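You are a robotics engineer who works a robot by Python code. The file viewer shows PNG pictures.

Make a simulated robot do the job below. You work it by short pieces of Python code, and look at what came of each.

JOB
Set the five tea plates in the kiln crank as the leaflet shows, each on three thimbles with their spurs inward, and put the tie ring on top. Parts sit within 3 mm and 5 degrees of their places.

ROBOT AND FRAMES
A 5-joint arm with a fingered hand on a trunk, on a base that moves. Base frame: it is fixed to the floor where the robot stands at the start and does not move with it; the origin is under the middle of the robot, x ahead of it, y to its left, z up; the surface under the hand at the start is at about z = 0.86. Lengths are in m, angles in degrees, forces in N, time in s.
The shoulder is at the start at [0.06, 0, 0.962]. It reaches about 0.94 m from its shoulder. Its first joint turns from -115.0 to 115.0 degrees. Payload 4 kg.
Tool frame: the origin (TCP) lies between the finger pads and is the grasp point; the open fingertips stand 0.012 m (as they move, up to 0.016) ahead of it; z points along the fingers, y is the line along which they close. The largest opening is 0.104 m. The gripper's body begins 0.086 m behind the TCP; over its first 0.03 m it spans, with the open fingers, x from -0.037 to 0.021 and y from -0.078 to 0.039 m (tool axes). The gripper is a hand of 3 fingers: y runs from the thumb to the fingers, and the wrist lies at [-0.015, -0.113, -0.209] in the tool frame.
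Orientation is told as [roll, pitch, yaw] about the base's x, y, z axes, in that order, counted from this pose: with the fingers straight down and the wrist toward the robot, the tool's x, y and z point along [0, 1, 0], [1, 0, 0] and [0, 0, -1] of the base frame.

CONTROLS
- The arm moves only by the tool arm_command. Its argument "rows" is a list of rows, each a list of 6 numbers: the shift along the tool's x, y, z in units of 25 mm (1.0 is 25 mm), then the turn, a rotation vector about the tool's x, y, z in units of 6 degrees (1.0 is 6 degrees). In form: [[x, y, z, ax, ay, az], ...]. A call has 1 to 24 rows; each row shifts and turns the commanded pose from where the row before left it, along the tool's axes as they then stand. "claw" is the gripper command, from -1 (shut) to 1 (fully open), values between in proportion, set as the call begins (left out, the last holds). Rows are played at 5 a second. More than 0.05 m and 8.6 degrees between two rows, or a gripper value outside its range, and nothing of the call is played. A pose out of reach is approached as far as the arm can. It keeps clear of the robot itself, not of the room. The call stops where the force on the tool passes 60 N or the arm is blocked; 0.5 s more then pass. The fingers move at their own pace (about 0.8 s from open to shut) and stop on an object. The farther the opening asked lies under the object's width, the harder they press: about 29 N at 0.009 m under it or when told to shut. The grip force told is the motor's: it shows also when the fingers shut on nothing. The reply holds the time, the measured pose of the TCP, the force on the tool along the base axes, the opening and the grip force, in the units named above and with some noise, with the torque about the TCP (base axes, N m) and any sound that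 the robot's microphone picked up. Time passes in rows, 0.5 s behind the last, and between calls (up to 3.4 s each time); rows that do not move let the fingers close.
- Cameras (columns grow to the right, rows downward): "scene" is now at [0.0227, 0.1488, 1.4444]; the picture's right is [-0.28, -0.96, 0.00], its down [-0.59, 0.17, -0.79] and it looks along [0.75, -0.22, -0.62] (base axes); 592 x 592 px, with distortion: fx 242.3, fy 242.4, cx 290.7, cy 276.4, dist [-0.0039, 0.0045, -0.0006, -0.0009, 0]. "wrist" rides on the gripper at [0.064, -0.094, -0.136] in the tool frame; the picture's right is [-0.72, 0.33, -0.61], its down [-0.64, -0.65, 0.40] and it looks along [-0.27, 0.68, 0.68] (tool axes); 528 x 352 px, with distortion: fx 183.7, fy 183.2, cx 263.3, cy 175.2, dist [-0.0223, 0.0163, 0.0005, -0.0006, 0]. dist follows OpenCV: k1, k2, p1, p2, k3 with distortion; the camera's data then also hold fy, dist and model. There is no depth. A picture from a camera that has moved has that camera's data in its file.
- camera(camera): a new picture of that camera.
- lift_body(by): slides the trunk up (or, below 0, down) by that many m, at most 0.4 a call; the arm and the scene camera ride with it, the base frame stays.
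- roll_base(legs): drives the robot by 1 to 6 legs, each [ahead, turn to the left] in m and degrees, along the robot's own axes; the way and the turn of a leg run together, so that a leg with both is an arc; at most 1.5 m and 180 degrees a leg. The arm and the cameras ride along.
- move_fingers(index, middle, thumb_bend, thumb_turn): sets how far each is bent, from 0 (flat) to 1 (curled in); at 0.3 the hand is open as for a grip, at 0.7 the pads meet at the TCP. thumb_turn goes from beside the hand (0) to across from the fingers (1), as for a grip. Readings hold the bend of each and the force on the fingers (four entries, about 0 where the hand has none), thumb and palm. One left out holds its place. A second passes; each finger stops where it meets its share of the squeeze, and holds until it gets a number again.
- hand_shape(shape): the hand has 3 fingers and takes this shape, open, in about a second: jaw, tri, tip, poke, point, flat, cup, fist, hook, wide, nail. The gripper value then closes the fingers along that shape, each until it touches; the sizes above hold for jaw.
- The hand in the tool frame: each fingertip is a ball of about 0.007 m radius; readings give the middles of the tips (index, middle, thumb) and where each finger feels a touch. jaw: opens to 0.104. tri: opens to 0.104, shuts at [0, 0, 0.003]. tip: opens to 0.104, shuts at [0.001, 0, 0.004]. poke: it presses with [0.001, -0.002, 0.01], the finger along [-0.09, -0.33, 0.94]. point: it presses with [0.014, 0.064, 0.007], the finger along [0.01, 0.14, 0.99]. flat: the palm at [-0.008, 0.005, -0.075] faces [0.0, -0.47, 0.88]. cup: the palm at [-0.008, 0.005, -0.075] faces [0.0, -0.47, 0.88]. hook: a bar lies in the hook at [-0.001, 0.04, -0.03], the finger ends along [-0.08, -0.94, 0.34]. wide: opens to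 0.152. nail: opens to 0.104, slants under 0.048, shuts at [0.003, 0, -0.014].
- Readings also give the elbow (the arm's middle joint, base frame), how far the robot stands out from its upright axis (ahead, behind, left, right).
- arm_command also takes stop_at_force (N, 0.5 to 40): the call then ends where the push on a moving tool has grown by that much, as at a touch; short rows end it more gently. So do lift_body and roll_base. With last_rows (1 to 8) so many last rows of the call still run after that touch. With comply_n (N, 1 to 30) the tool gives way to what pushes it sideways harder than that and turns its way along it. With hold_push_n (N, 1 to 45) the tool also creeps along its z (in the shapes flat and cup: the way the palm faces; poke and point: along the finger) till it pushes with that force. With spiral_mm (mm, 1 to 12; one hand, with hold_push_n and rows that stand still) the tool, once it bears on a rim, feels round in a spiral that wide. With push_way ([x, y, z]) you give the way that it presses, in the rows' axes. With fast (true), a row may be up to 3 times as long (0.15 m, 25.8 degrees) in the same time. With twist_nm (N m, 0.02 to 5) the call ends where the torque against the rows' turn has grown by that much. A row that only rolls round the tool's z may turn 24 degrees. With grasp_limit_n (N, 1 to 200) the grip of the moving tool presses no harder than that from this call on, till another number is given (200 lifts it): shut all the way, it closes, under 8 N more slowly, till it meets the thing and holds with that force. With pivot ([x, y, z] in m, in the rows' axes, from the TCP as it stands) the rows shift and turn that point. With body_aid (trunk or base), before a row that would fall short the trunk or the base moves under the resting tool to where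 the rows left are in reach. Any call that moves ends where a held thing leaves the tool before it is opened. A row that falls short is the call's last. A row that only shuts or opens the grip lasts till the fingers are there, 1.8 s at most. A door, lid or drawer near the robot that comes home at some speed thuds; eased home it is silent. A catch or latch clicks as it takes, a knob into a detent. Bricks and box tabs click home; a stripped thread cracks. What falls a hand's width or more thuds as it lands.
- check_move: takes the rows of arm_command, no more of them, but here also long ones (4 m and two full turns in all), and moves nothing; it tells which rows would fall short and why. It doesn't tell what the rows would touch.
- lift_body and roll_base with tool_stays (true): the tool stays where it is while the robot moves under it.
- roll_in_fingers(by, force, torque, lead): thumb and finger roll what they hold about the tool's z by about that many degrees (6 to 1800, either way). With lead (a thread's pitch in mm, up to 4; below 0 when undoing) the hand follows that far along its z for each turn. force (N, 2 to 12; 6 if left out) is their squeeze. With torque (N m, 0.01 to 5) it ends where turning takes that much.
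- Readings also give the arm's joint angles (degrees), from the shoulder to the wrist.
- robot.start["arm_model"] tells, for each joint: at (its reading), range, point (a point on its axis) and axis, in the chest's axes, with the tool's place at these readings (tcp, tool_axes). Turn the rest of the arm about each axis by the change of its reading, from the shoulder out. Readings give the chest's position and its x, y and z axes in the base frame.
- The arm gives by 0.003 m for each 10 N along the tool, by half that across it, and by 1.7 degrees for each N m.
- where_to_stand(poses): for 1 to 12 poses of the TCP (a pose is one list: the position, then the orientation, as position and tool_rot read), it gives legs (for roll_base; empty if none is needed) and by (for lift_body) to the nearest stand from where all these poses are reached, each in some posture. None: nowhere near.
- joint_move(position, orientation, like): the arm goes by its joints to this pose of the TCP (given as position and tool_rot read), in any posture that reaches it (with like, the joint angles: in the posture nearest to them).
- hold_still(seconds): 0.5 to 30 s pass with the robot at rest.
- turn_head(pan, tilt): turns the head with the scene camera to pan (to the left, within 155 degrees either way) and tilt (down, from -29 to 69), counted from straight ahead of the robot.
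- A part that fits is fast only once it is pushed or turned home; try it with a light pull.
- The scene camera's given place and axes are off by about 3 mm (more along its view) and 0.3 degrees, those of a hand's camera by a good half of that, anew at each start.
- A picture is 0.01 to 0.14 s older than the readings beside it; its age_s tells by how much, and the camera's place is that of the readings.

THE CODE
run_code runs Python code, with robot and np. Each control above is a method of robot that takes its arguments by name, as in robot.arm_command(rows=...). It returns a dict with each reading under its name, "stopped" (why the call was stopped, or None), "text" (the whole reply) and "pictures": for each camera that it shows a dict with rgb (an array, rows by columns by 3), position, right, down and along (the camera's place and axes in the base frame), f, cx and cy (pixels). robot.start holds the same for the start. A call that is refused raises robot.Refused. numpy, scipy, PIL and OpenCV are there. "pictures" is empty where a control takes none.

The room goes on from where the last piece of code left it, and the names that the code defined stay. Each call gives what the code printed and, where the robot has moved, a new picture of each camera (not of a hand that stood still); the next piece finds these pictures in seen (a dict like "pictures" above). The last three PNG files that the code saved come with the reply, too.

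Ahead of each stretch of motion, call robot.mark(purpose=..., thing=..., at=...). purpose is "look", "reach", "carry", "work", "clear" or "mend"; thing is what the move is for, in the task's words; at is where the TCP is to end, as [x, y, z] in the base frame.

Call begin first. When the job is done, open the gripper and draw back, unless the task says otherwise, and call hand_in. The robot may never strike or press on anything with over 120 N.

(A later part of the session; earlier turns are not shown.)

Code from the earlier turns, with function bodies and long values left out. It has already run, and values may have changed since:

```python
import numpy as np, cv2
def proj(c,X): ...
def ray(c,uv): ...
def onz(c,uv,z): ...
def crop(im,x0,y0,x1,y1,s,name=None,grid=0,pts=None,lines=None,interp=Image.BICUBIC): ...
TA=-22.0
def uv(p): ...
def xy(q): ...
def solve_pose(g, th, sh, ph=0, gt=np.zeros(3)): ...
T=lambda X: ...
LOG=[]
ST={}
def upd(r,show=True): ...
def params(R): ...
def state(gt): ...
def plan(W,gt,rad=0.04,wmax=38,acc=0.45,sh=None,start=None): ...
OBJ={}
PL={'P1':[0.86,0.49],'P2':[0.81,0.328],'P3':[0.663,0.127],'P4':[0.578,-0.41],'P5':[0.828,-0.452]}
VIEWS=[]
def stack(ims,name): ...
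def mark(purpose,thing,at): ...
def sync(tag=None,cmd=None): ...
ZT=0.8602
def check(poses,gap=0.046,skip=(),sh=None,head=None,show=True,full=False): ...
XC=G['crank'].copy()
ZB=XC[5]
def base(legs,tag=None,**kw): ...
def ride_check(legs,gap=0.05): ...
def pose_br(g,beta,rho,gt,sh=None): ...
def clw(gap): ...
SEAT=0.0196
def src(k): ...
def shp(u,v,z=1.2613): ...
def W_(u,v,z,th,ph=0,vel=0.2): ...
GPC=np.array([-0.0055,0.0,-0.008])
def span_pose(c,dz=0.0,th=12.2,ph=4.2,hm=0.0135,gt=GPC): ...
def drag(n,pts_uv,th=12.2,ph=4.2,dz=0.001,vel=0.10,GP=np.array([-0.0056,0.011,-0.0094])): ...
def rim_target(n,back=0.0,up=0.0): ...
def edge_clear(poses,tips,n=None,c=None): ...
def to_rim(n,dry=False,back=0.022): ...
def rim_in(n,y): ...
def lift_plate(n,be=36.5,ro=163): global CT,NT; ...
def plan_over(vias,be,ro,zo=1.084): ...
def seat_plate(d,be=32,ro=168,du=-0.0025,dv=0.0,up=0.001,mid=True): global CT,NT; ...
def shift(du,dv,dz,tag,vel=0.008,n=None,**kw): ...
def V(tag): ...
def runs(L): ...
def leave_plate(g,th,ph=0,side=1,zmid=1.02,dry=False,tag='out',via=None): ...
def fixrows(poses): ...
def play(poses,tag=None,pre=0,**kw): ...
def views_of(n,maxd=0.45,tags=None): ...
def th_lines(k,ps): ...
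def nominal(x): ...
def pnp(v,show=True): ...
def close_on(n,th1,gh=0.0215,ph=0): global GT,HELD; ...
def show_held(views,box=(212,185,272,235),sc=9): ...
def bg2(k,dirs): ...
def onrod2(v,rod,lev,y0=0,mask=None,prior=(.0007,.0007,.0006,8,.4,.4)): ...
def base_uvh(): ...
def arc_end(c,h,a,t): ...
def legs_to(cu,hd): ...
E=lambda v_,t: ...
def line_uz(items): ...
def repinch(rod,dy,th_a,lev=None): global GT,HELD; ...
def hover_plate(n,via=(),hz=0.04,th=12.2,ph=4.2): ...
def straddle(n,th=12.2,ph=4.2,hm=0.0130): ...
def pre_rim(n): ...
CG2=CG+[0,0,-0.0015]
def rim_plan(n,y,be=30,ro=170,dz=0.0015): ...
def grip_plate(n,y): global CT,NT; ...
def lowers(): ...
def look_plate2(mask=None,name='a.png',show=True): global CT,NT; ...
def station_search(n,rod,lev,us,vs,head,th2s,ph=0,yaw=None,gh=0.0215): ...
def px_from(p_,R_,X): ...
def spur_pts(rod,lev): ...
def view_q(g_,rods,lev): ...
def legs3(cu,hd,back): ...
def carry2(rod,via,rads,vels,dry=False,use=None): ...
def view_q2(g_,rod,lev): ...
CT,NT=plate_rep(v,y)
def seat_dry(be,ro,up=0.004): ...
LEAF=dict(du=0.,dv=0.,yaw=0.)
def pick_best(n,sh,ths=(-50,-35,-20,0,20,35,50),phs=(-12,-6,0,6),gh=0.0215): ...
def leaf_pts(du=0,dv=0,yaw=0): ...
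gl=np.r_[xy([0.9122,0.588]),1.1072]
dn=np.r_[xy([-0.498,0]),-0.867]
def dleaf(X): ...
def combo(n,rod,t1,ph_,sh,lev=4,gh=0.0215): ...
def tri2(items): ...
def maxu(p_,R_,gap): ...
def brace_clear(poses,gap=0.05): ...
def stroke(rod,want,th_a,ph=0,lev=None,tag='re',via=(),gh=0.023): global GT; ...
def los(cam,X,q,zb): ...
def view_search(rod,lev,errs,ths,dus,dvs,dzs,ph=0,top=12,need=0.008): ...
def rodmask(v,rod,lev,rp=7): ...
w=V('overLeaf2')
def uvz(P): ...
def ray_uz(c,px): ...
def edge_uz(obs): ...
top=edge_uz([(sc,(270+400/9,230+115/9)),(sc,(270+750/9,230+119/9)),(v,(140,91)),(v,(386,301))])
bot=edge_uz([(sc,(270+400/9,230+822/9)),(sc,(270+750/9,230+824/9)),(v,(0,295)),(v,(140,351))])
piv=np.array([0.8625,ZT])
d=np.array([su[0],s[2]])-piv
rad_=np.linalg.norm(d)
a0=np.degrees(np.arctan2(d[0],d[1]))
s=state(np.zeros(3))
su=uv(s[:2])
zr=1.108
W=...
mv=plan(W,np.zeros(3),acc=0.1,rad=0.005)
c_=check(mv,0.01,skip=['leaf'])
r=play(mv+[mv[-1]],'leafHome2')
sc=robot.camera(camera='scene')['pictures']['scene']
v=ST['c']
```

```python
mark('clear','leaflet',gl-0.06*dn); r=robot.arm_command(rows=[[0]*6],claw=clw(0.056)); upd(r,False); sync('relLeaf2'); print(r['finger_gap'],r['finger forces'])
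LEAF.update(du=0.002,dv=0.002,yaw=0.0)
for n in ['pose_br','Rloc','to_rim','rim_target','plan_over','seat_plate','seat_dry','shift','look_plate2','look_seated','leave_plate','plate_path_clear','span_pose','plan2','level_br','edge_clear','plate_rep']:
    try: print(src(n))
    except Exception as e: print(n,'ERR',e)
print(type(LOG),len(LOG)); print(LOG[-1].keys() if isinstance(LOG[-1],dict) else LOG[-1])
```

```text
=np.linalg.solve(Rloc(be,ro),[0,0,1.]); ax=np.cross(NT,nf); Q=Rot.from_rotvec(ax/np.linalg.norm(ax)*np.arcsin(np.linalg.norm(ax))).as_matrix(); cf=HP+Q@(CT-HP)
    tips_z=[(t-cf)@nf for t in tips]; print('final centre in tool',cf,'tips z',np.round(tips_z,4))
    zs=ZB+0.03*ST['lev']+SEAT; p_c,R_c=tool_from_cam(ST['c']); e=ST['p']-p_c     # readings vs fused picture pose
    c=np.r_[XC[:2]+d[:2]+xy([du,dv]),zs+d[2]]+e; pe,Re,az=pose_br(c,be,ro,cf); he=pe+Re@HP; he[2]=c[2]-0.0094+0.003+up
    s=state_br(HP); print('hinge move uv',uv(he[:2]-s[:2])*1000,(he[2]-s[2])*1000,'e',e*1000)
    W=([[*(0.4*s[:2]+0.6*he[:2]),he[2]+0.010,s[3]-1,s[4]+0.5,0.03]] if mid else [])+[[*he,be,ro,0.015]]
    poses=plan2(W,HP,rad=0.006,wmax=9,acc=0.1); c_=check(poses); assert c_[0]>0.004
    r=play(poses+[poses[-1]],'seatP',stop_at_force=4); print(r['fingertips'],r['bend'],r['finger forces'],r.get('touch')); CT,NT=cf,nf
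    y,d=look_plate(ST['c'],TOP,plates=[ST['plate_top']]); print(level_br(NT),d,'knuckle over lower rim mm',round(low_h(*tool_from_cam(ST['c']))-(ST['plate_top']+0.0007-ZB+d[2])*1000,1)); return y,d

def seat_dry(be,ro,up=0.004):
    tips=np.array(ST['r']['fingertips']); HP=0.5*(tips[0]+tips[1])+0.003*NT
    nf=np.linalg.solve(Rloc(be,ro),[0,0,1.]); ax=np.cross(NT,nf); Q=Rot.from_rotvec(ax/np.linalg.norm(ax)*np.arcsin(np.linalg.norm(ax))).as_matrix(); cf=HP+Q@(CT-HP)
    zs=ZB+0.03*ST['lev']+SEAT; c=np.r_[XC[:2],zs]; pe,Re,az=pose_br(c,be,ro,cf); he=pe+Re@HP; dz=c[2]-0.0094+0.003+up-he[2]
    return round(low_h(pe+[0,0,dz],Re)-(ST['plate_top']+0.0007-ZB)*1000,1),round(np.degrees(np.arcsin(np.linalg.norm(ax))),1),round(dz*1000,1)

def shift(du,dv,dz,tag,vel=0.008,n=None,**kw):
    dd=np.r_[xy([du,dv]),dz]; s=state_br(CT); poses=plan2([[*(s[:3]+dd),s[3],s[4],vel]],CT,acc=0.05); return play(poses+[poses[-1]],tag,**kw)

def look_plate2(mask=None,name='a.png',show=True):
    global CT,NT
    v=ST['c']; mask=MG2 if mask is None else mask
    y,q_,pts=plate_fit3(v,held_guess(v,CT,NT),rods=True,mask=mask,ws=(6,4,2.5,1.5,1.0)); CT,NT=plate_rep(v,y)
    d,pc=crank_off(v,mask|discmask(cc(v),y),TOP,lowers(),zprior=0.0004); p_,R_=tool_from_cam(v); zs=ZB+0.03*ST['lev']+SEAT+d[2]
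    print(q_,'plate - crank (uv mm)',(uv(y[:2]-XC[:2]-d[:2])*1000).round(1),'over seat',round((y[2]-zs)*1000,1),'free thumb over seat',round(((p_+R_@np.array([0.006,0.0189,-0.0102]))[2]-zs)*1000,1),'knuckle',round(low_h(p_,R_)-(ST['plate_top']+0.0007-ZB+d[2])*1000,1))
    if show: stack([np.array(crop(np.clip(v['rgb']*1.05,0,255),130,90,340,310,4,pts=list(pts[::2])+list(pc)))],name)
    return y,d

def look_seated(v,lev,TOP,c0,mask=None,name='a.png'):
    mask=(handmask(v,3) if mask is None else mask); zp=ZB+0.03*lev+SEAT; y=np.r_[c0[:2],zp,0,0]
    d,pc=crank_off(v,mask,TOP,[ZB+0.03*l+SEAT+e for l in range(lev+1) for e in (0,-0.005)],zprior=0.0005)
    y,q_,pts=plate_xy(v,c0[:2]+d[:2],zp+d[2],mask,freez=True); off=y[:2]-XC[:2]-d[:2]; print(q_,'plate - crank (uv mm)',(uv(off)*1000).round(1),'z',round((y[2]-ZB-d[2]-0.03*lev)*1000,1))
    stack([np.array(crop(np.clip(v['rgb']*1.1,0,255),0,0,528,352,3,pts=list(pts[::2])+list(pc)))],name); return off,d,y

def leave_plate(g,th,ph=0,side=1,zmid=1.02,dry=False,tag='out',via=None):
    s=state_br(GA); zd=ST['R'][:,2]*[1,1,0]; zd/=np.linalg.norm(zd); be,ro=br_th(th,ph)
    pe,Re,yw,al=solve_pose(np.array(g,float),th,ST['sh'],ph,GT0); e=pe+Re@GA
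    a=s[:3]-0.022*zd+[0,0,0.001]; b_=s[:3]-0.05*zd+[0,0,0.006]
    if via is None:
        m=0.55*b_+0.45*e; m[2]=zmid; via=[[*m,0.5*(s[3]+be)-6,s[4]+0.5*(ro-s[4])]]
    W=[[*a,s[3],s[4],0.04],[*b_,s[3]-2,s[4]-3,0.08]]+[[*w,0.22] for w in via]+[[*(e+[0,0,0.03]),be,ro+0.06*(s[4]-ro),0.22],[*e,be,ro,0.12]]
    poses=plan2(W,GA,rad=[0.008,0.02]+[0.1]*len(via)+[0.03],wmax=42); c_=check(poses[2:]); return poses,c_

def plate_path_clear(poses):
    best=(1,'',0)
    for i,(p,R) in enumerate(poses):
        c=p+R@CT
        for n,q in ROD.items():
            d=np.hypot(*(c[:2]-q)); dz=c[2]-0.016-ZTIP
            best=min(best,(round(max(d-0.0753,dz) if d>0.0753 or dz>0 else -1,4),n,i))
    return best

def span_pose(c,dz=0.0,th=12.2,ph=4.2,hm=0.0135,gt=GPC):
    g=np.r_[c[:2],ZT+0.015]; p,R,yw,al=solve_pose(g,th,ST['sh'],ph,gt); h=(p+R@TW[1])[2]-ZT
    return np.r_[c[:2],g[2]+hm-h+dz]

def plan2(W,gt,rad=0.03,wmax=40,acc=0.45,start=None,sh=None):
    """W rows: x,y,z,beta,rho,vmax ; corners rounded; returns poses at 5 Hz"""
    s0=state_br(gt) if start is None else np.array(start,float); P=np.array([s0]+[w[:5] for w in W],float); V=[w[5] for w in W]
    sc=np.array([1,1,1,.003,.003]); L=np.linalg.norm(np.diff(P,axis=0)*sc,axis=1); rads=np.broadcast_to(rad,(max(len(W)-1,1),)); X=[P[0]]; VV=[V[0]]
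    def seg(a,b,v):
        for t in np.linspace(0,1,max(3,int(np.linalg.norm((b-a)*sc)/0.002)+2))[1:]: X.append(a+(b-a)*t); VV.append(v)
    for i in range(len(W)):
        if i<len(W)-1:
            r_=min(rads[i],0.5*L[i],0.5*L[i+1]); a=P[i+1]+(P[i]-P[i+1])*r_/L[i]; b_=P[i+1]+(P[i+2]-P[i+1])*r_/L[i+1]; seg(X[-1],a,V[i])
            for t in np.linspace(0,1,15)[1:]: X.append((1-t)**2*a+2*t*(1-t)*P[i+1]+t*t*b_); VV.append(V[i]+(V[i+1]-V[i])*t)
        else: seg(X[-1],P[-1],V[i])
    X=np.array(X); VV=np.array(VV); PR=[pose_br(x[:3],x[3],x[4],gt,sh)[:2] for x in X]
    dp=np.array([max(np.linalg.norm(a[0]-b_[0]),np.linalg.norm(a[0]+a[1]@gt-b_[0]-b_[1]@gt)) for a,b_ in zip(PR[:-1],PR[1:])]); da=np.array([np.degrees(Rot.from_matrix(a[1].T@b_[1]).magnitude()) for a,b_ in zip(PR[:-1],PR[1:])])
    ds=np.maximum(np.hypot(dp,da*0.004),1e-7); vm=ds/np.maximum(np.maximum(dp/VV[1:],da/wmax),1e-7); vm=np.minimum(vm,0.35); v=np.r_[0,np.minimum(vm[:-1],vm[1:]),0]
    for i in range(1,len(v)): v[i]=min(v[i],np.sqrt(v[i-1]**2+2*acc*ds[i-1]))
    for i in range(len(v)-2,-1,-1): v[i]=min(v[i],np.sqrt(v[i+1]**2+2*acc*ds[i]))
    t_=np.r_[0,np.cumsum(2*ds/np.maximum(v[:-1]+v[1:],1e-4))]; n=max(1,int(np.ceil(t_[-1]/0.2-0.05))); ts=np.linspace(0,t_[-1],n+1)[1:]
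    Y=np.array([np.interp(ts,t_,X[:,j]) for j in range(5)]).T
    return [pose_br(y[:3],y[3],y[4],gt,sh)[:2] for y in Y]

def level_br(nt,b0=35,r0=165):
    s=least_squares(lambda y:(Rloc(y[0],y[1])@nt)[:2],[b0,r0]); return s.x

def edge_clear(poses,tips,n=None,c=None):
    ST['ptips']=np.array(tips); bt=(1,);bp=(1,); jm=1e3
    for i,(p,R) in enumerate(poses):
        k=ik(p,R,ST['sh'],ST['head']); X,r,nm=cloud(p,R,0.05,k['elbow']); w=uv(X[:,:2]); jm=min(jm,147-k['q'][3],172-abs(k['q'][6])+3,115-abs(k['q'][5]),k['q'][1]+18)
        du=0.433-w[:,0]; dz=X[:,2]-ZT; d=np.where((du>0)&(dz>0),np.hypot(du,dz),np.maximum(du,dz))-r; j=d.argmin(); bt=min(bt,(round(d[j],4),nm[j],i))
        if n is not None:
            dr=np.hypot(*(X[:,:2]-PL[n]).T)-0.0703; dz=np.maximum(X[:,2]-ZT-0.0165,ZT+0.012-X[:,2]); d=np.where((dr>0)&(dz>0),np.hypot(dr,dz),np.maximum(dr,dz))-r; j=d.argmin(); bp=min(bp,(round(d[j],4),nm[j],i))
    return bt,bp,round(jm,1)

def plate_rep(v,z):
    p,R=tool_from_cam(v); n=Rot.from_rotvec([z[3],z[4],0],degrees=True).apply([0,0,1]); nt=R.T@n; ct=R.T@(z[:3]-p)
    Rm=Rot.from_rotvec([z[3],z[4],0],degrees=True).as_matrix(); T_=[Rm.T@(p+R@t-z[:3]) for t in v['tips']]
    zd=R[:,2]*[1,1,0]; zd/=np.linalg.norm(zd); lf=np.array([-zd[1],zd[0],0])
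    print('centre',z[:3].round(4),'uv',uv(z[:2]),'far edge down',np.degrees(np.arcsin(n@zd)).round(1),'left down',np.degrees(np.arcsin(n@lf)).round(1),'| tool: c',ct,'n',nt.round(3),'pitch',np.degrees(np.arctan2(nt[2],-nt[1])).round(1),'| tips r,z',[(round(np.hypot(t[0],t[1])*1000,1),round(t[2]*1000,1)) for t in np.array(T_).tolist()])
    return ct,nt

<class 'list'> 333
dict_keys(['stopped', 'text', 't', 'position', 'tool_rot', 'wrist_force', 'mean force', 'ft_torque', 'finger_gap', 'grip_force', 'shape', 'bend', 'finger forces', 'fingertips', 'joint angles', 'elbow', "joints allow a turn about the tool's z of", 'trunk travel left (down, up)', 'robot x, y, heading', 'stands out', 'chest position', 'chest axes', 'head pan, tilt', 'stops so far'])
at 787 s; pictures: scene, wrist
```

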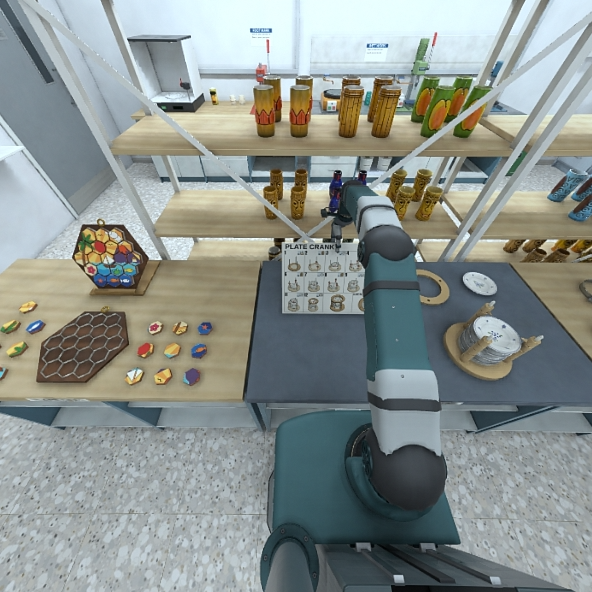

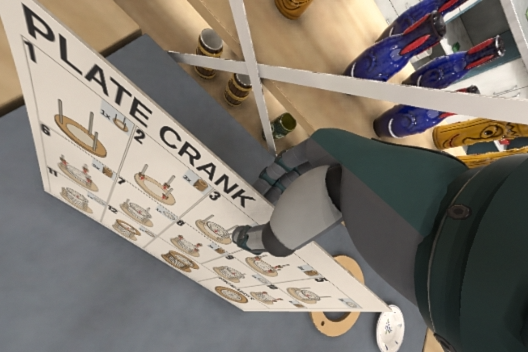

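```python
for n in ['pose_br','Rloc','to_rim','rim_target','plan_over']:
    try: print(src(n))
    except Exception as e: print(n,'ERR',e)
for w in VIEWS:
    t=w.get('tag') or ''
    if re.search(r'P[1-5]|seatP|Pl|plate',t) if 're' in globals() else any(k in t for k in ('P1','P2','P3','P4','seatP','Pl','plate')):
        l=w.get('log'); l=LOG[l] if isinstance(l,(int,np.integer)) and l<len(LOG) else l
        if not isinstance(l,dict): continue
        x,y,h=l['robot x, y, heading']; sh=np.array(l['chest position'])+np.array(l['chest axes'][0])*0.06
        zd=uv(w['R'][:2,2]); print(t,round(l['t']),'sh',uvz(sh).round(3),'hd',round(h-TA),'tcp',uvz(w['p']).round(3),'zaz',round(np.degrees(np.arctan2(zd[1],zd[0]))),np.round(l['joint angles']).astype(int)[[0,1,3,5,6]])
```

```text
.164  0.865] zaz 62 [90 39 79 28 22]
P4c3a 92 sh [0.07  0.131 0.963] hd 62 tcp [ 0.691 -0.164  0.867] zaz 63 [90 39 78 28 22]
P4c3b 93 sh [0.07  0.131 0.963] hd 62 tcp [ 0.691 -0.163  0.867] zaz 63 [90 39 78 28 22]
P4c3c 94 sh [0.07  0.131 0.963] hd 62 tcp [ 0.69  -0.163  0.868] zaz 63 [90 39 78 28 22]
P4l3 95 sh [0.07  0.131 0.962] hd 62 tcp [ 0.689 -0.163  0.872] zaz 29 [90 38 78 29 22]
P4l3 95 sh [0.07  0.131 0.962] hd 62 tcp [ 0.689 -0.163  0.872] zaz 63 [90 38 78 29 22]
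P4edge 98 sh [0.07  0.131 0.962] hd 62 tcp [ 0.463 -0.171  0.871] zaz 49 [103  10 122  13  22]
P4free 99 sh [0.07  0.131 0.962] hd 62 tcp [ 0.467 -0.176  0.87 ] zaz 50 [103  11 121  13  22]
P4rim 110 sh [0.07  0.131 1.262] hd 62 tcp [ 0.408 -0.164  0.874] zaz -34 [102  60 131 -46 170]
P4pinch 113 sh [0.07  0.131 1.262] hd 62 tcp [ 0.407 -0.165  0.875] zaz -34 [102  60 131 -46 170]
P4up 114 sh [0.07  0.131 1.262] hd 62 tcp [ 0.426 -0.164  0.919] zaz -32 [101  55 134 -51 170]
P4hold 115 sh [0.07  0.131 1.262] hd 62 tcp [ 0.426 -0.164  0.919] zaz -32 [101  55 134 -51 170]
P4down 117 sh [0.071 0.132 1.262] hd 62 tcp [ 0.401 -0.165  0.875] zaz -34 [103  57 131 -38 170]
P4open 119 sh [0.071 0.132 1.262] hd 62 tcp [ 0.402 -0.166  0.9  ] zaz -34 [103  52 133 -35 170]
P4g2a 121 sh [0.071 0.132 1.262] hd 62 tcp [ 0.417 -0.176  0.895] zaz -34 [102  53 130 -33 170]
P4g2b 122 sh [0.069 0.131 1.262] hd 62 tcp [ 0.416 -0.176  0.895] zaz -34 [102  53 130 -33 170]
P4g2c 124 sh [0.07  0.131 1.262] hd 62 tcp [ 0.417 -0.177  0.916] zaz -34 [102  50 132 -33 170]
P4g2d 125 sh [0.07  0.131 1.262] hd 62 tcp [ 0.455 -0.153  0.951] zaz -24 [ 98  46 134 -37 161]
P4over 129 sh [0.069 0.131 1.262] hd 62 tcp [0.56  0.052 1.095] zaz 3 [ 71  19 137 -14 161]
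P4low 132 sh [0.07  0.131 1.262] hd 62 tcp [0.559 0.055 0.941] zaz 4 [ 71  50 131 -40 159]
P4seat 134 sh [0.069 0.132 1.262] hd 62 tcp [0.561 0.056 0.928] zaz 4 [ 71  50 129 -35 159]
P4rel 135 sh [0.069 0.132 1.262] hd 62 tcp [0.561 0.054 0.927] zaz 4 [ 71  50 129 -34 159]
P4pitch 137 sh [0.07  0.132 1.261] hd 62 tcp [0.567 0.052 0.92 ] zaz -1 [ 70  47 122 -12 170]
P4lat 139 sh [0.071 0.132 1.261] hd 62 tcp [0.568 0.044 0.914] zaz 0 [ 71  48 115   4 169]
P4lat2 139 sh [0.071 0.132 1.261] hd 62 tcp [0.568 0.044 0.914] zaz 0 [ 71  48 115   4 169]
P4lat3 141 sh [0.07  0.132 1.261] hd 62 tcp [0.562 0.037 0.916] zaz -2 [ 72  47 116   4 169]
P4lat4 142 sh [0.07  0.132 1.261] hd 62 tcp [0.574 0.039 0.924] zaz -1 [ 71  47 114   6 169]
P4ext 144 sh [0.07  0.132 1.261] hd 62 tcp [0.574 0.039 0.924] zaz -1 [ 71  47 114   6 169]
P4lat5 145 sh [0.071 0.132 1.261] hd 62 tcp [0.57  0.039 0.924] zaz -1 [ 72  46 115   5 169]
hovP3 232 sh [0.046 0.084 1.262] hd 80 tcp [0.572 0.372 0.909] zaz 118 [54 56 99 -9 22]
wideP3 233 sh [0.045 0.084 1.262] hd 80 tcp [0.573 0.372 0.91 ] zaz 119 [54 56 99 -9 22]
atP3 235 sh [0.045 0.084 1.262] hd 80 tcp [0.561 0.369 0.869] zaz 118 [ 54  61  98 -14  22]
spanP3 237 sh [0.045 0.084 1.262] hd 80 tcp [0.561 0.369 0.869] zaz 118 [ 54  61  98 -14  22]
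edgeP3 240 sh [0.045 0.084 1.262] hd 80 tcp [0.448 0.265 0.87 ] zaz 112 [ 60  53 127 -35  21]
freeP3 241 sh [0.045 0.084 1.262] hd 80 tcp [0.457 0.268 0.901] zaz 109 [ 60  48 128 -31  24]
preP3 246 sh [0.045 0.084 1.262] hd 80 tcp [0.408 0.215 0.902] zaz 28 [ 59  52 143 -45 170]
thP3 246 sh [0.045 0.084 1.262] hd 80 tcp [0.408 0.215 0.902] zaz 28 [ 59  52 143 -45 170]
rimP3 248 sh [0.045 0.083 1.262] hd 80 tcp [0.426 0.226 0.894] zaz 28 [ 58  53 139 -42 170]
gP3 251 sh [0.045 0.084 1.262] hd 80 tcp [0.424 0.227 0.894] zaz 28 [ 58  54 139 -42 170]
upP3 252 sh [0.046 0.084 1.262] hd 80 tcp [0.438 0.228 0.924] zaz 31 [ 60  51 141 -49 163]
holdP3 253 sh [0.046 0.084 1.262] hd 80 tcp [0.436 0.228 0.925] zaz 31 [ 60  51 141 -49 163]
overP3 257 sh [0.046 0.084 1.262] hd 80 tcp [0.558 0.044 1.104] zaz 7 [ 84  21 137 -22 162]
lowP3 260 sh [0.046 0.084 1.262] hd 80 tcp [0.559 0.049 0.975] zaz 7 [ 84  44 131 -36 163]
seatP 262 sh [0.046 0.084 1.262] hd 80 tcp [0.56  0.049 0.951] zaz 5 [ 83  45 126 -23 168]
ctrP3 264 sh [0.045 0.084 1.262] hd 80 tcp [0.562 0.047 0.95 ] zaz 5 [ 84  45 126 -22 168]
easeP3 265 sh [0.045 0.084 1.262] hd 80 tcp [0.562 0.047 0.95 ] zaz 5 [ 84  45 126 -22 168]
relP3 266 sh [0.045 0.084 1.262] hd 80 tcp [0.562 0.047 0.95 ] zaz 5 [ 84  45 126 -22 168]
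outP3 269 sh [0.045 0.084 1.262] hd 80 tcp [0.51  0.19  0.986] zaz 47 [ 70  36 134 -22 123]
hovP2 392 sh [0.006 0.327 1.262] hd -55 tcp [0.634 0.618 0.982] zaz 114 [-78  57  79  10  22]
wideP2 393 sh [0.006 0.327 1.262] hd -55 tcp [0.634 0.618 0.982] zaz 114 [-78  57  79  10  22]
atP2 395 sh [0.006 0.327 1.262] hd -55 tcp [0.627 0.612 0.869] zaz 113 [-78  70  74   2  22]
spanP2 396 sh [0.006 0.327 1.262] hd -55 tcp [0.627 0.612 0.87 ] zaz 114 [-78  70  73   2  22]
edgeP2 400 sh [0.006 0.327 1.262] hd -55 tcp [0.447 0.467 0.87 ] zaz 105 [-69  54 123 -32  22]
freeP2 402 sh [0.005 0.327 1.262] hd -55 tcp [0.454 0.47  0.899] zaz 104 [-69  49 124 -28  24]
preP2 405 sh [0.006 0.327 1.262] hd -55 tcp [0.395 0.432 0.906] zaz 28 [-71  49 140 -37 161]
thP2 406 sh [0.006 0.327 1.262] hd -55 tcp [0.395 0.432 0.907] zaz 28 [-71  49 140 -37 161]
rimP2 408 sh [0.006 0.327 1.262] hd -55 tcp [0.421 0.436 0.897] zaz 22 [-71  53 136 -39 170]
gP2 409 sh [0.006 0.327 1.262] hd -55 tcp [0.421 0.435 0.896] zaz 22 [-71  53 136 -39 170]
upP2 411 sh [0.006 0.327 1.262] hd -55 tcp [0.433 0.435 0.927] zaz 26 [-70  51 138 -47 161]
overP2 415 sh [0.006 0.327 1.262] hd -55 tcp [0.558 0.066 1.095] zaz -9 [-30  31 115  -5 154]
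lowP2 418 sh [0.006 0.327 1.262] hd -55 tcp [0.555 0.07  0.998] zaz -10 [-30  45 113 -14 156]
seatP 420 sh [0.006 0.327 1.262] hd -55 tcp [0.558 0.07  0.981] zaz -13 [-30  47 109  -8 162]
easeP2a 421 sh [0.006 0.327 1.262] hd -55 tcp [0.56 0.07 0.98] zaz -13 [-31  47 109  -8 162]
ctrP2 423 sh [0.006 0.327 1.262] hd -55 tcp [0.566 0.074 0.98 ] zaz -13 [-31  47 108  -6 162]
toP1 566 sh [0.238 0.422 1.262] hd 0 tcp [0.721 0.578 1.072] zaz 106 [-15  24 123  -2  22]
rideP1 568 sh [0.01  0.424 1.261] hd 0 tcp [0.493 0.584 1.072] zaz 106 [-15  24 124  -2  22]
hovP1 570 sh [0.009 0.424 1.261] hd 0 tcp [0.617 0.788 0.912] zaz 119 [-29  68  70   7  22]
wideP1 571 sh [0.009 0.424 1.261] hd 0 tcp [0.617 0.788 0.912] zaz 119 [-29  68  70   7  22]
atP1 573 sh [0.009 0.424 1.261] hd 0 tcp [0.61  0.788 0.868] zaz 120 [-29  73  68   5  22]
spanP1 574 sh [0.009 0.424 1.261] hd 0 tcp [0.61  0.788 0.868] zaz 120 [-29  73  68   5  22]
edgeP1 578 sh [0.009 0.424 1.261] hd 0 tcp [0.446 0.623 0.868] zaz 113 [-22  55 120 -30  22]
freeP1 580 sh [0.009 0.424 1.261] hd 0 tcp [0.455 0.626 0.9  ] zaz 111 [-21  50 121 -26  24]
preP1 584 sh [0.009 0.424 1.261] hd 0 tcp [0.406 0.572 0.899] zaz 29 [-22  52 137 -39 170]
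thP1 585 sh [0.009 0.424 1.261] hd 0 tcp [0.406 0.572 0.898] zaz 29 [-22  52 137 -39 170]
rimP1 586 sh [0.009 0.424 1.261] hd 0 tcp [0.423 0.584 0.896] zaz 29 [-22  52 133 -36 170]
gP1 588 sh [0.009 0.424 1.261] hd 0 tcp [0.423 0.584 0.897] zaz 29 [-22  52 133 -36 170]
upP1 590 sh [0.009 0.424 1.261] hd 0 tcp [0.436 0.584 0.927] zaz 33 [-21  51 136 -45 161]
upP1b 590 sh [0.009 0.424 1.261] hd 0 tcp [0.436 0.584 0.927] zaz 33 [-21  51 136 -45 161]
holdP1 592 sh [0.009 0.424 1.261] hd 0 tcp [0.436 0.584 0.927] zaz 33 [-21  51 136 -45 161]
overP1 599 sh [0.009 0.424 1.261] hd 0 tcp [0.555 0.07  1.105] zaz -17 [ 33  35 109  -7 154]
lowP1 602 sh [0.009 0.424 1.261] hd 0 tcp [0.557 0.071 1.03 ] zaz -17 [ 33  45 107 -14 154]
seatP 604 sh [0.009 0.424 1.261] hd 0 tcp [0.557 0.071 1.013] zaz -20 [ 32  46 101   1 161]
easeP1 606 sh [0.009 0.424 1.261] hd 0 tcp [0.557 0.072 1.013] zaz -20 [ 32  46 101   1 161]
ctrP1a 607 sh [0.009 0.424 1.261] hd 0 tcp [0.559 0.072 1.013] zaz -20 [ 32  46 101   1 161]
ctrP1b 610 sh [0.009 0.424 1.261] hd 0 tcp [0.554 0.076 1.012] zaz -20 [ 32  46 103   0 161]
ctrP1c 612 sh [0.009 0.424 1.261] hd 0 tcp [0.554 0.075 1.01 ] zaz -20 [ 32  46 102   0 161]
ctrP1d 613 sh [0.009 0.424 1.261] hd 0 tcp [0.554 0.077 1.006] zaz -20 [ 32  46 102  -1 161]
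at 787 s; pictures: none, as the robot has not moved
```

```python
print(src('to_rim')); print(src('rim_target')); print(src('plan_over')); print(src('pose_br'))
print(PL, uv(PL['P5']), OBJ['P5'], OBJ['mould'])
sh0,hd0=ST['sh'].copy(),ST['head']; shape0=ST['shape']
try:
    ST['shape']='wide'; ST['ptips']=np.array(V('spanP1')['tips'])
    for s1,hd in (((0.181,-0.015),-25),):
        ST['sh']=shp(*s1); ST['head']=hd+TA
        for c_uv in (uv(PL['P5']),(0.8,-0.17),(0.68,-0.21)):
            g=span_pose(xy(c_uv)); p_,R_,yw,al=solve_pose(g,12.2,ST['sh'],4.2,GPC); print(np.round(c_uv,3),end=' '); check([(p_,R_)],skip=['P5'])
        s2=np.array(s1)-0.2*np.array([np.cos(np.radians(hd)),np.sin(np.radians(hd))]); ST['sh']=shp(*s2); print('s2',s2)
        for c_uv in ((0.5,-0.125),(0.458,-0.125),(0.458,-0.10)):
            g=span_pose(xy(c_uv)); p_,R_,yw,al=solve_pose(g,12.2,ST['sh'],4.2,GPC); print(np.round(c_uv,3),end=' '); check([(p_,R_)],skip=['P5'])
        ST['shape']='wide'; tips=np.array(V('thP1')['tips'])
        for vv in (-0.14,-0.125,-0.10,-0.08):
            c=np.r_[xy([0.458,vv]),ZT+0.0174]; p_,R_,az=pose_br(c,30,170,CG2); zd=uv(R_[:2,2]); print(vv,'zaz',round(np.degrees(np.arctan2(zd[1],zd[0]))),edge_clear([(p_,R_)],tips),edge_clear([(p_,R_)],np.array(V('gP1')['tips'])),end=' '); check([(p_,R_)],skip=['P5'])
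        ST['ptips']=np.array(V('lowP1')['tips'])
        for be,ro,dz in ((38,154,0.08),(38,154,0.02),(32,160.5,0.003)):
            p_,R_,az=pose_br(np.r_[XC[:2],ZB+0.12+SEAT+dz],be,ro,CT); zd=uv(R_[:2,2]); print('place zaz',round(np.degrees(np.arctan2(zd[1],zd[0]))),end=' '); check([(p_,R_)])
finally:
    ST['sh'],ST['head'],ST['shape']=sh0,hd0,shape0
```

```text
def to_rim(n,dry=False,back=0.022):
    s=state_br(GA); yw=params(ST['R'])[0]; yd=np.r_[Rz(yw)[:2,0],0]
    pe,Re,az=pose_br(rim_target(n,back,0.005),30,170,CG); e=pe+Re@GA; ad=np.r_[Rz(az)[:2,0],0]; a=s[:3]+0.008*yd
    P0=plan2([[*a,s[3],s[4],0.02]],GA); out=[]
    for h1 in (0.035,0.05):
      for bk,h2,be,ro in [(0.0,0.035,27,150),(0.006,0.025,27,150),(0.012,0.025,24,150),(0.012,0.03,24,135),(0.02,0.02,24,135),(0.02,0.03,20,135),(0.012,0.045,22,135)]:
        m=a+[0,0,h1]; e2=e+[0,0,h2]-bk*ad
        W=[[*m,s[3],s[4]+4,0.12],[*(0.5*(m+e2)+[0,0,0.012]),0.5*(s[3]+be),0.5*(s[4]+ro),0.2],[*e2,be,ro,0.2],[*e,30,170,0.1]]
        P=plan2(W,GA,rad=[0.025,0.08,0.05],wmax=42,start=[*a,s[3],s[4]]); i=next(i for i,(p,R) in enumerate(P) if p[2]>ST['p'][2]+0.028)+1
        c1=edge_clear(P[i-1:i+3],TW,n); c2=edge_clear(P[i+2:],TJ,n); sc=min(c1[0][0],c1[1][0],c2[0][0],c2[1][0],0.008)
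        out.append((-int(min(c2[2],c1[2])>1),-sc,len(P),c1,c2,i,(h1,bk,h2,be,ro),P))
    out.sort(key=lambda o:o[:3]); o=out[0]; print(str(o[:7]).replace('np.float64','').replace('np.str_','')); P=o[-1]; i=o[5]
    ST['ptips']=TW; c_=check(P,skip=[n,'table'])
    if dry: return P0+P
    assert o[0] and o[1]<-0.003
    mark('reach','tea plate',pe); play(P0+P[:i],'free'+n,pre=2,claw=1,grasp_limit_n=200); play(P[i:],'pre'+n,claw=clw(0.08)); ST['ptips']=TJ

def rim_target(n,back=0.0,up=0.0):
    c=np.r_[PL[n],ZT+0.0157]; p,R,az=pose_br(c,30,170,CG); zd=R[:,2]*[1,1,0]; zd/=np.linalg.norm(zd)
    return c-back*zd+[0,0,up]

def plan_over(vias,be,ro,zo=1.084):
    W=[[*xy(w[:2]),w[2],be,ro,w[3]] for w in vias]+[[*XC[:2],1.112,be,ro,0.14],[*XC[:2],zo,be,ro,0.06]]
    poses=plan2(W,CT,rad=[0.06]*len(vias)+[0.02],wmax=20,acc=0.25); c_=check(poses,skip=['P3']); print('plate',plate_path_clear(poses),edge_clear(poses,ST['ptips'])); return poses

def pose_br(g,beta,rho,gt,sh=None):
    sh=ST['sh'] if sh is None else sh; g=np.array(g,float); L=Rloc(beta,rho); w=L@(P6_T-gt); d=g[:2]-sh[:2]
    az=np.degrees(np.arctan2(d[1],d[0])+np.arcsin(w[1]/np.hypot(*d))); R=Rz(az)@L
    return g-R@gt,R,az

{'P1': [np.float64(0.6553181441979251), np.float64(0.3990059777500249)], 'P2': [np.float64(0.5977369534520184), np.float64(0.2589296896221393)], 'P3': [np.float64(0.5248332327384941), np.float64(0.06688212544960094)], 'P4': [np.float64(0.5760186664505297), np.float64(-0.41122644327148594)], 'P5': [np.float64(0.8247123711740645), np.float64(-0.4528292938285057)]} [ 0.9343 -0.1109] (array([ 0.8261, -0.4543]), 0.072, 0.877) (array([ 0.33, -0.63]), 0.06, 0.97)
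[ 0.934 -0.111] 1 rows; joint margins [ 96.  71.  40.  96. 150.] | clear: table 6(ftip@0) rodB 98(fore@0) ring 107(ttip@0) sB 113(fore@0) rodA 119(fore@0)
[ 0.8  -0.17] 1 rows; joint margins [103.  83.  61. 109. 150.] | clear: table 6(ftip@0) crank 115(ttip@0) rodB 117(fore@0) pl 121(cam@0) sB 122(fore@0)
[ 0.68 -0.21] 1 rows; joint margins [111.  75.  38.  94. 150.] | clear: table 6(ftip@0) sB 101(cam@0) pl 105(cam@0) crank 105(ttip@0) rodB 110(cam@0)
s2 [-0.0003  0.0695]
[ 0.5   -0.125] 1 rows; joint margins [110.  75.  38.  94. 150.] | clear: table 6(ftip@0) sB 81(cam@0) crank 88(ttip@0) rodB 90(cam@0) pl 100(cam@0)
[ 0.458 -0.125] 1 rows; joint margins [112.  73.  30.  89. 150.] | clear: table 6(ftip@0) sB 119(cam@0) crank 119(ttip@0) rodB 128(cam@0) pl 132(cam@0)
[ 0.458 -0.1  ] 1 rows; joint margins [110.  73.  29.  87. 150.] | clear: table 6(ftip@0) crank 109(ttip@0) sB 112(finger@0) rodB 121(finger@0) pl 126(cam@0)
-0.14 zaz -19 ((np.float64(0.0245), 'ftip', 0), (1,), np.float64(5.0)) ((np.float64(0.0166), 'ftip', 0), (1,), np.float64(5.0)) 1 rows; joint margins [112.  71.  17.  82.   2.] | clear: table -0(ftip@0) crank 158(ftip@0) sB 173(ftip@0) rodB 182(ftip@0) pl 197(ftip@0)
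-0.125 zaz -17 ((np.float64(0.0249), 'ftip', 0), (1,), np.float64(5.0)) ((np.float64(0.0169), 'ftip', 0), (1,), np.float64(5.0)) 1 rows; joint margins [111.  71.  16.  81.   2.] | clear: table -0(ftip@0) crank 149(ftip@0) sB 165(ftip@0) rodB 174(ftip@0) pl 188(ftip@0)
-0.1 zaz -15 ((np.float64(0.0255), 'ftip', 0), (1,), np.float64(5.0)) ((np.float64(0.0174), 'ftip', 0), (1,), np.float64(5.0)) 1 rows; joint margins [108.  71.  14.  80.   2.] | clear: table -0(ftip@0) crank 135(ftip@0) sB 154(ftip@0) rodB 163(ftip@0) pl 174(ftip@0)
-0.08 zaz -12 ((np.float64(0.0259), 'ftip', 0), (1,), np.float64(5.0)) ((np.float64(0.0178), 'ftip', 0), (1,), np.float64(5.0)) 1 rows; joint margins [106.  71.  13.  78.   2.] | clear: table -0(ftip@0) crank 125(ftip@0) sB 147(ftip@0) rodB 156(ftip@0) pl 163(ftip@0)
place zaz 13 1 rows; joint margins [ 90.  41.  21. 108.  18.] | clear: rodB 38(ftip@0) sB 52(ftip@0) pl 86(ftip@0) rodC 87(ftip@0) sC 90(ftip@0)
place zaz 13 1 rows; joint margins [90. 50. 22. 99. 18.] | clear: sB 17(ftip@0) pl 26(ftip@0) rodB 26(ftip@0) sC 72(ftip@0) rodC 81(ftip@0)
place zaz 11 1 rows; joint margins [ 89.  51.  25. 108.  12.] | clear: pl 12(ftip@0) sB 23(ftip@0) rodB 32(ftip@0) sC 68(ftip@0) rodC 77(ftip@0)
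at 787 s; pictures: none, as the robot has not moved
```

```python
ST['shape']='jaw'; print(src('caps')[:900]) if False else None
p0=ST['p'].copy(); a=p0-0.05*dn; 
W=[[*a,0,19,0.1],W_(0.90,0.587,1.20,6,10,0.15),W_(0.84,0.60,1.20,12.2,4.2,0.15)]
mv=plan(W,np.zeros(3),rad=[0.02,0.03,0]); c_=check(mv,0.04); c2=check(mv[4:],0.04); print(brace_clear(mv,0.04))
for p_,R_ in mv[:8]: print(uvz(p_).round(4),np.round(params(R_),1),[uvz(p_+R_@np.array(t))[[0,2]].round(3).tolist() for t in ST['r']['fingertips']][::2])
```

```text
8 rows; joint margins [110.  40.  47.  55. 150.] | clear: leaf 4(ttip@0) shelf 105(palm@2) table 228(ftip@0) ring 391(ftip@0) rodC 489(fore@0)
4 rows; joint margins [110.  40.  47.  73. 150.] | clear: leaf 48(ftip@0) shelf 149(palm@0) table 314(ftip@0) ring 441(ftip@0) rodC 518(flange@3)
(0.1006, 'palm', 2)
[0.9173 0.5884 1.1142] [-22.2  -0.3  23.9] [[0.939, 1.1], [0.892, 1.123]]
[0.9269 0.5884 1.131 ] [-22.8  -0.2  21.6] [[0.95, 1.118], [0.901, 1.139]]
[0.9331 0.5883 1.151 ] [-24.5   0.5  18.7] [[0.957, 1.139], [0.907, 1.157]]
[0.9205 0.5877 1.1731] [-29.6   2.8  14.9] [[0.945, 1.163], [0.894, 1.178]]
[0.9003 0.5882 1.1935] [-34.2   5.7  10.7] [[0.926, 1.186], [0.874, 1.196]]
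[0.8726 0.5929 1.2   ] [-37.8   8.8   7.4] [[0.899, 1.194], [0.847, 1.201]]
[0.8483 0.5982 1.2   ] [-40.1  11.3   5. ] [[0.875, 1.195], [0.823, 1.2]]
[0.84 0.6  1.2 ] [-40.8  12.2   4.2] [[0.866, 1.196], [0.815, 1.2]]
at 787 s; pictures: none, as the robot has not moved
```

```python
mark('clear','leaflet',mv[-1][0]); r=play(mv,'offLeaf2'); assert r['stopped'] is None
legs=[[-0.27,-88]]
print(ride_check(legs,0.04))
c0,h0=base_uvh(); c1=c0+arc_end(np.zeros(2),h0,-0.27,-88)[0]; h1=h0-88; print(c1,h1)
sc=robot.camera(camera='scene')['pictures']['scene']
stack([np.array(crop(sc['rgb'],250,220,450,360,5,pts=proj(sc,leaf_pts())))],'a.png')
```

```text
t 789.0 F [0.5, 0.8, 0.4] gap 0.0384 0.1  {'stops so far': 1}
  err mm [ 0.5 -1.3  1.7] deg [ 0.24  0.22 -0.29]
ride: arm (np.float64(0.086), 'leaf', 'ftip') base to uprights 0.025 end uv [0.0106 0.7586] shoulder [0.0115 0.7002] head -87.7 tcp [0.0425 0.1055]
(np.float64(0.086), np.float64(0.025))
[0.0106 0.7586] -87.7
at 789 s; pictures: scene, wrist, a.png
```

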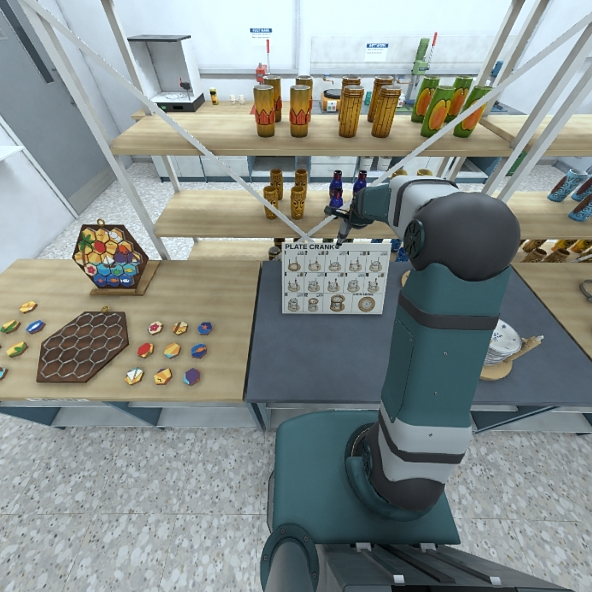

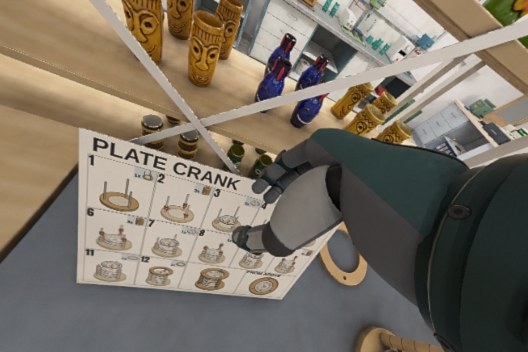

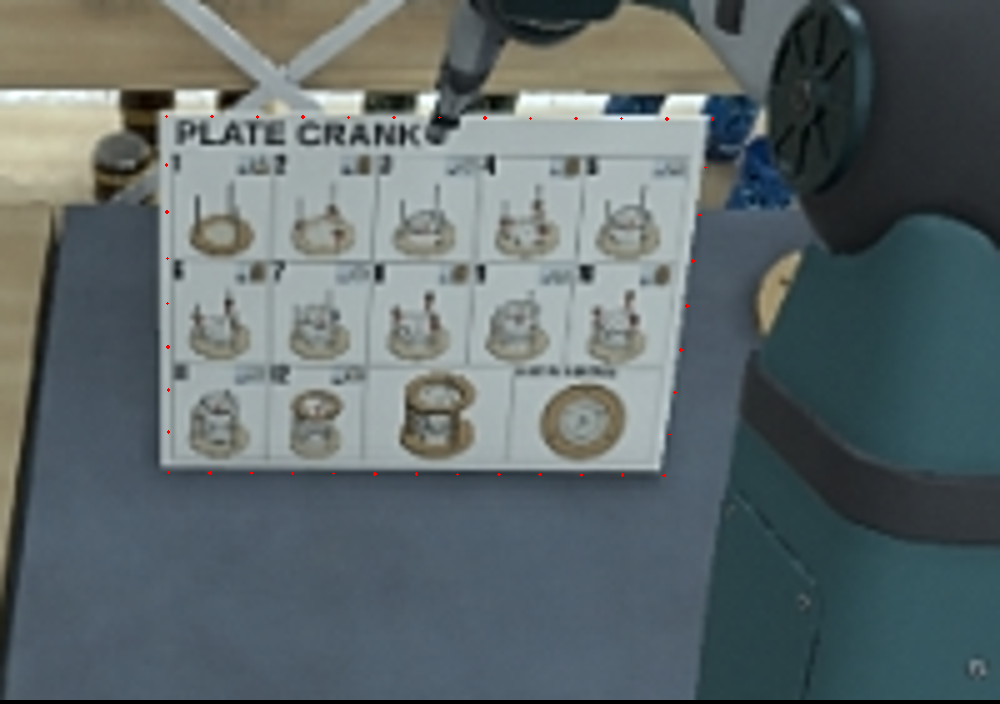

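```python
legs=[[-0.04,0],[-0.22,-88]]
print(ride_check(legs,0.04))
mark('reach','tea plate',np.r_[PL['P5'],0.87]); r=base(legs,'turnP5')
print(base_uvh())
```

```text
ride: arm (np.float64(0.09), 'leaf', 'ftip') base to uprights 0.032 end uv [0.0033 0.7272] shoulder [0.0042 0.6687] head -87.7 tcp [0.0352 0.0741]
(np.float64(0.09), np.float64(0.032))
t 793.6 stop None p [0.0564, 0.0522, 1.2012] [12.2, 4.6, -129.5] F [-0.2, 0.6, 0.3] [-0.01, -0.02, 0.0] gap 0.0384 0.1
base [0.2742, 0.6749, -109.9] shoulder uv [0.0043 0.6653] 1.261794 head -87.9 q [1.9, 22.0, 0.0, 99.1, 0.0, 24.6, 22.0] {'stops so far': 1, 'cut short': 'leg 2'}
(array([0.0014, 0.7285]), -87.9)
at 794 s; pictures: scene, wrist
```

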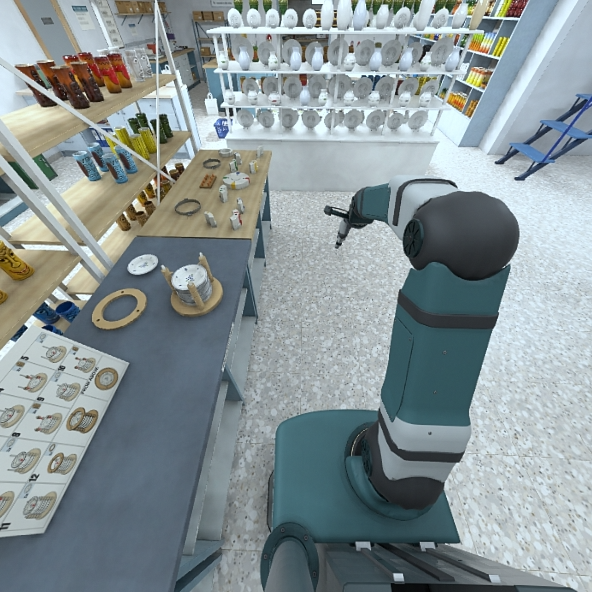

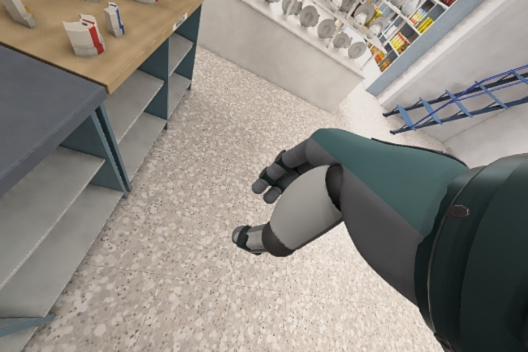

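```python
c0,h0=base_uvh(); tgt=np.array([0.127,0.010]); hd=-25; t=hd-h0
A=np.c_[[np.cos(np.radians(h0)),np.sin(np.radians(h0))],arc_end(np.zeros(2),h0,1,t)[0]]; s_,a_=np.linalg.solve(A,tgt-c0); legs=[[s_,0],[a_,t]]; print(legs)
rc=ride_check(legs,0.04); assert rc[0]>0.05 and rc[1]>0.015
mark('reach','tea plate',np.r_[PL['P5'],0.87]); r=base(legs,'atP5st'); print(base_uvh(),r['text'][-300:])
```

```text
[[np.float64(0.5604345178871853), 0], [np.float64(0.1999741400114645), 62.900000000000006]]
ride: arm (np.float64(0.214), 'mould', 'ftip') base to uprights 0.033 end uv [0.127 0.01 ] shoulder [ 0.1846 -0.0162] head -25.00000000000005 tcp [ 0.7274 -0.2621]
t 799.7 stop None p [0.5672, -0.5161, 1.2003] [12.2, 4.7, -66.8] F [-0.1, -0.5, 0.3] [0.03, 0.0, 0.03] gap 0.0384 0.0
base [0.118, -0.0361, -47.2] shoulder uv [ 0.1775 -0.0183] 1.262024 head -25.200000000000003 q [2.0, 22.0, 0.0, 99.1, 0.0, 24.6, 22.0] {'stops so far': 1}
(array([0.1229, 0.0107]), -25.200000000000003) nk travel left (down, up): [-0.775, 0.215]
robot x, y, heading: [0.118, -0.0361, -47.2]
stands out: [0.713, 0.286, 0.326, 0.326]
chest position: [0.1171, -0.0393, 1.262]
chest axes: [[0.6777, -0.7354, 0.0004], [0.7354, 0.6777, 0.0], [-0.0002, 0.0003, 1.0]]
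head pan, tilt: [0.0, 48.1]
stops so far: 1
at 800 s; pictures: scene, wrist
```

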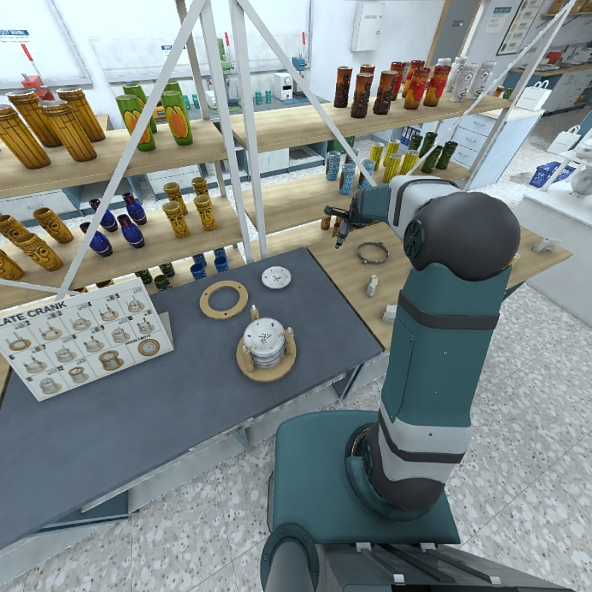

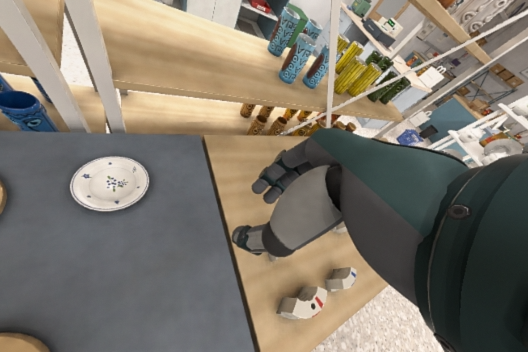

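```python
hover_plate('P5'); print(uvz(ST['p']), ST['r']['fingertips'], ST['r']['joint angles'])
```

```text
13 rows; joint margins [ 95.  41.  44.  91. 150.] | clear: P5 15(ftip@12) table 32(ftip@12) rodB 127(fore@12) shelf 128(palm@12) rodA 139(fore@12)
t 802.8 F [0.5, 0.1, 0.6] gap 0.0384 0.1  {'stops so far': 1}
  err mm [1.  1.2 1. ] deg [0.07 0.09 0.06]
t 803.7 stop None p [0.831, -0.4464, 0.9108] [12.2, 4.3, -47.8] F [-0.5, 0.3, -0.6] [0.01, 0.02, -0.04] gap 0.1497 0.0
[ 0.9357 -0.1117] (68, 48, np.float64(0.064)) shift [ 1.  -1.2]
[ 0.9373 -0.103   0.9103] [[0.0061, 0.0814, -0.014], [-0.0106, 0.0799, -0.0099], [-0.0023, -0.0824, -0.0127]] [-16.9, 78.5, 0.0, 46.6, 0.0, 20.4, 21.8]
at 804 s; pictures: scene, wrist, a.png
```

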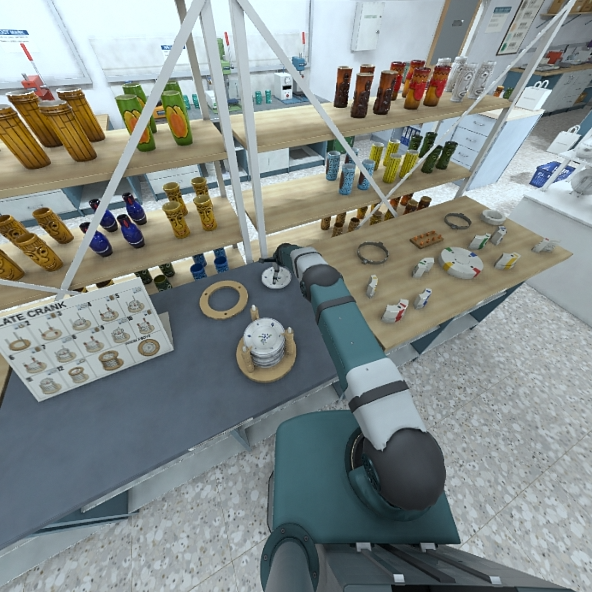

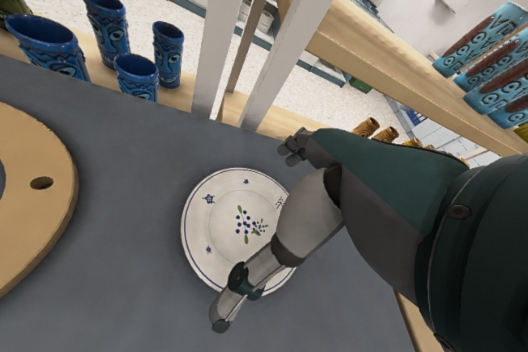

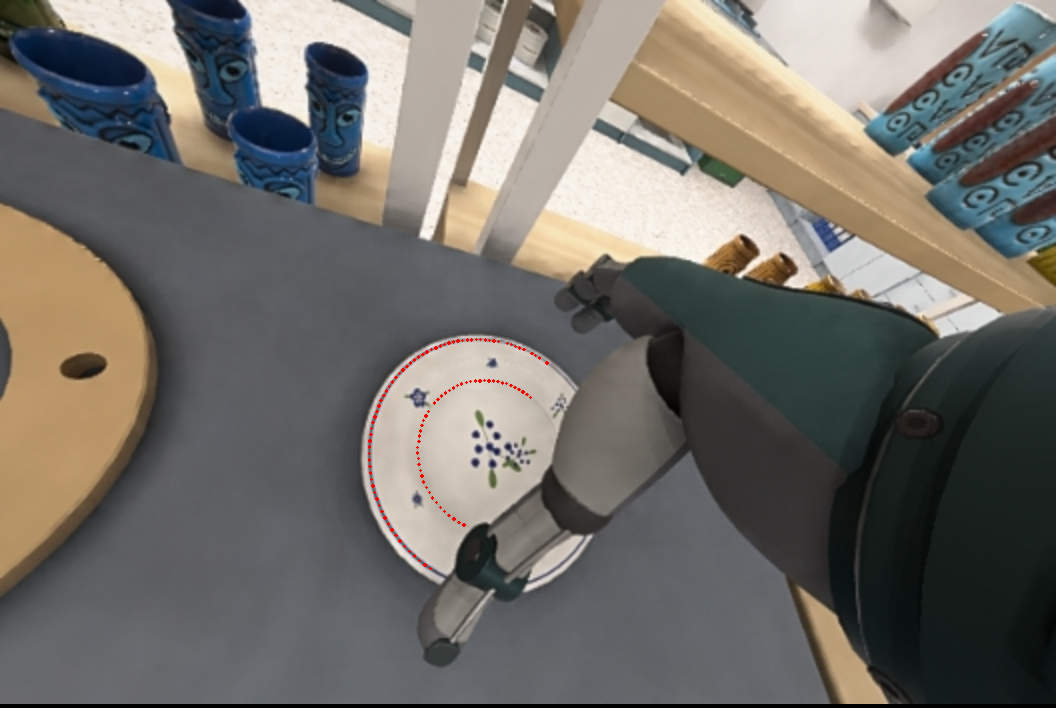

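```python
y=straddle('P5'); print(y)
```

```text
6 rows; joint margins [ 95.  69.  37.  94. 150.] | clear: table 2(ftip@4) rodB 94(fore@3) sB 110(fore@3) ring 115(ttip@5) shelf 118(finger@0)
t 805.4 F [0.3, 0.3, 0.5] gap 0.1515 0.0  {'stops so far': 1}
  err mm [ 0.7 -1.8 -1.1] deg [ 0.02  0.06 -0.15]
[17.4, 12.2, 29.4] [[0.0057, 0.0824, -0.0151], [-0.0109, 0.0837, -0.0134], [0.0003, -0.0837, -0.0159]] [0.0, 0.0, 0.0, 0.0, 0.1, 0.1]
t 806.6 stop None p [0.8264, -0.445, 0.8669] [12.2, 4.3, -47.8] F [-1.1, 0.0, 0.2] [0.01, 0.01, -0.03] gap 0.1379 0.2
[[0.0057, 0.0824, -0.0151], [-0.0109, 0.0837, -0.0134], [0.0053, -0.0706, -0.004]] [0.0, 0.1, 0.1, 0.0, 0.1, 0.1] [0.14, 0.16, 0.12, 1.0] [17.2, 11.9, 17.8]
(77, 43, np.float64(0.039)) 0.015572063316313556
centre [ 0.8256 -0.4539  0.8758] uv [ 0.9355 -0.1116] far edge down -0.2 left down -0.2 | tool: c [-0.0048  0.0057 -0.0098] n [ 0.208 -0.071 -0.975] pitch -85.8 | tips r,z [(np.float64(77.6), 1.9), (np.float64(78.3), -3.3), (np.float64(77.1), 1.9)]
[ 0.8256 -0.4539  0.8758  0.2528  0.0791]
at 807 s; pictures: scene, wrist
```

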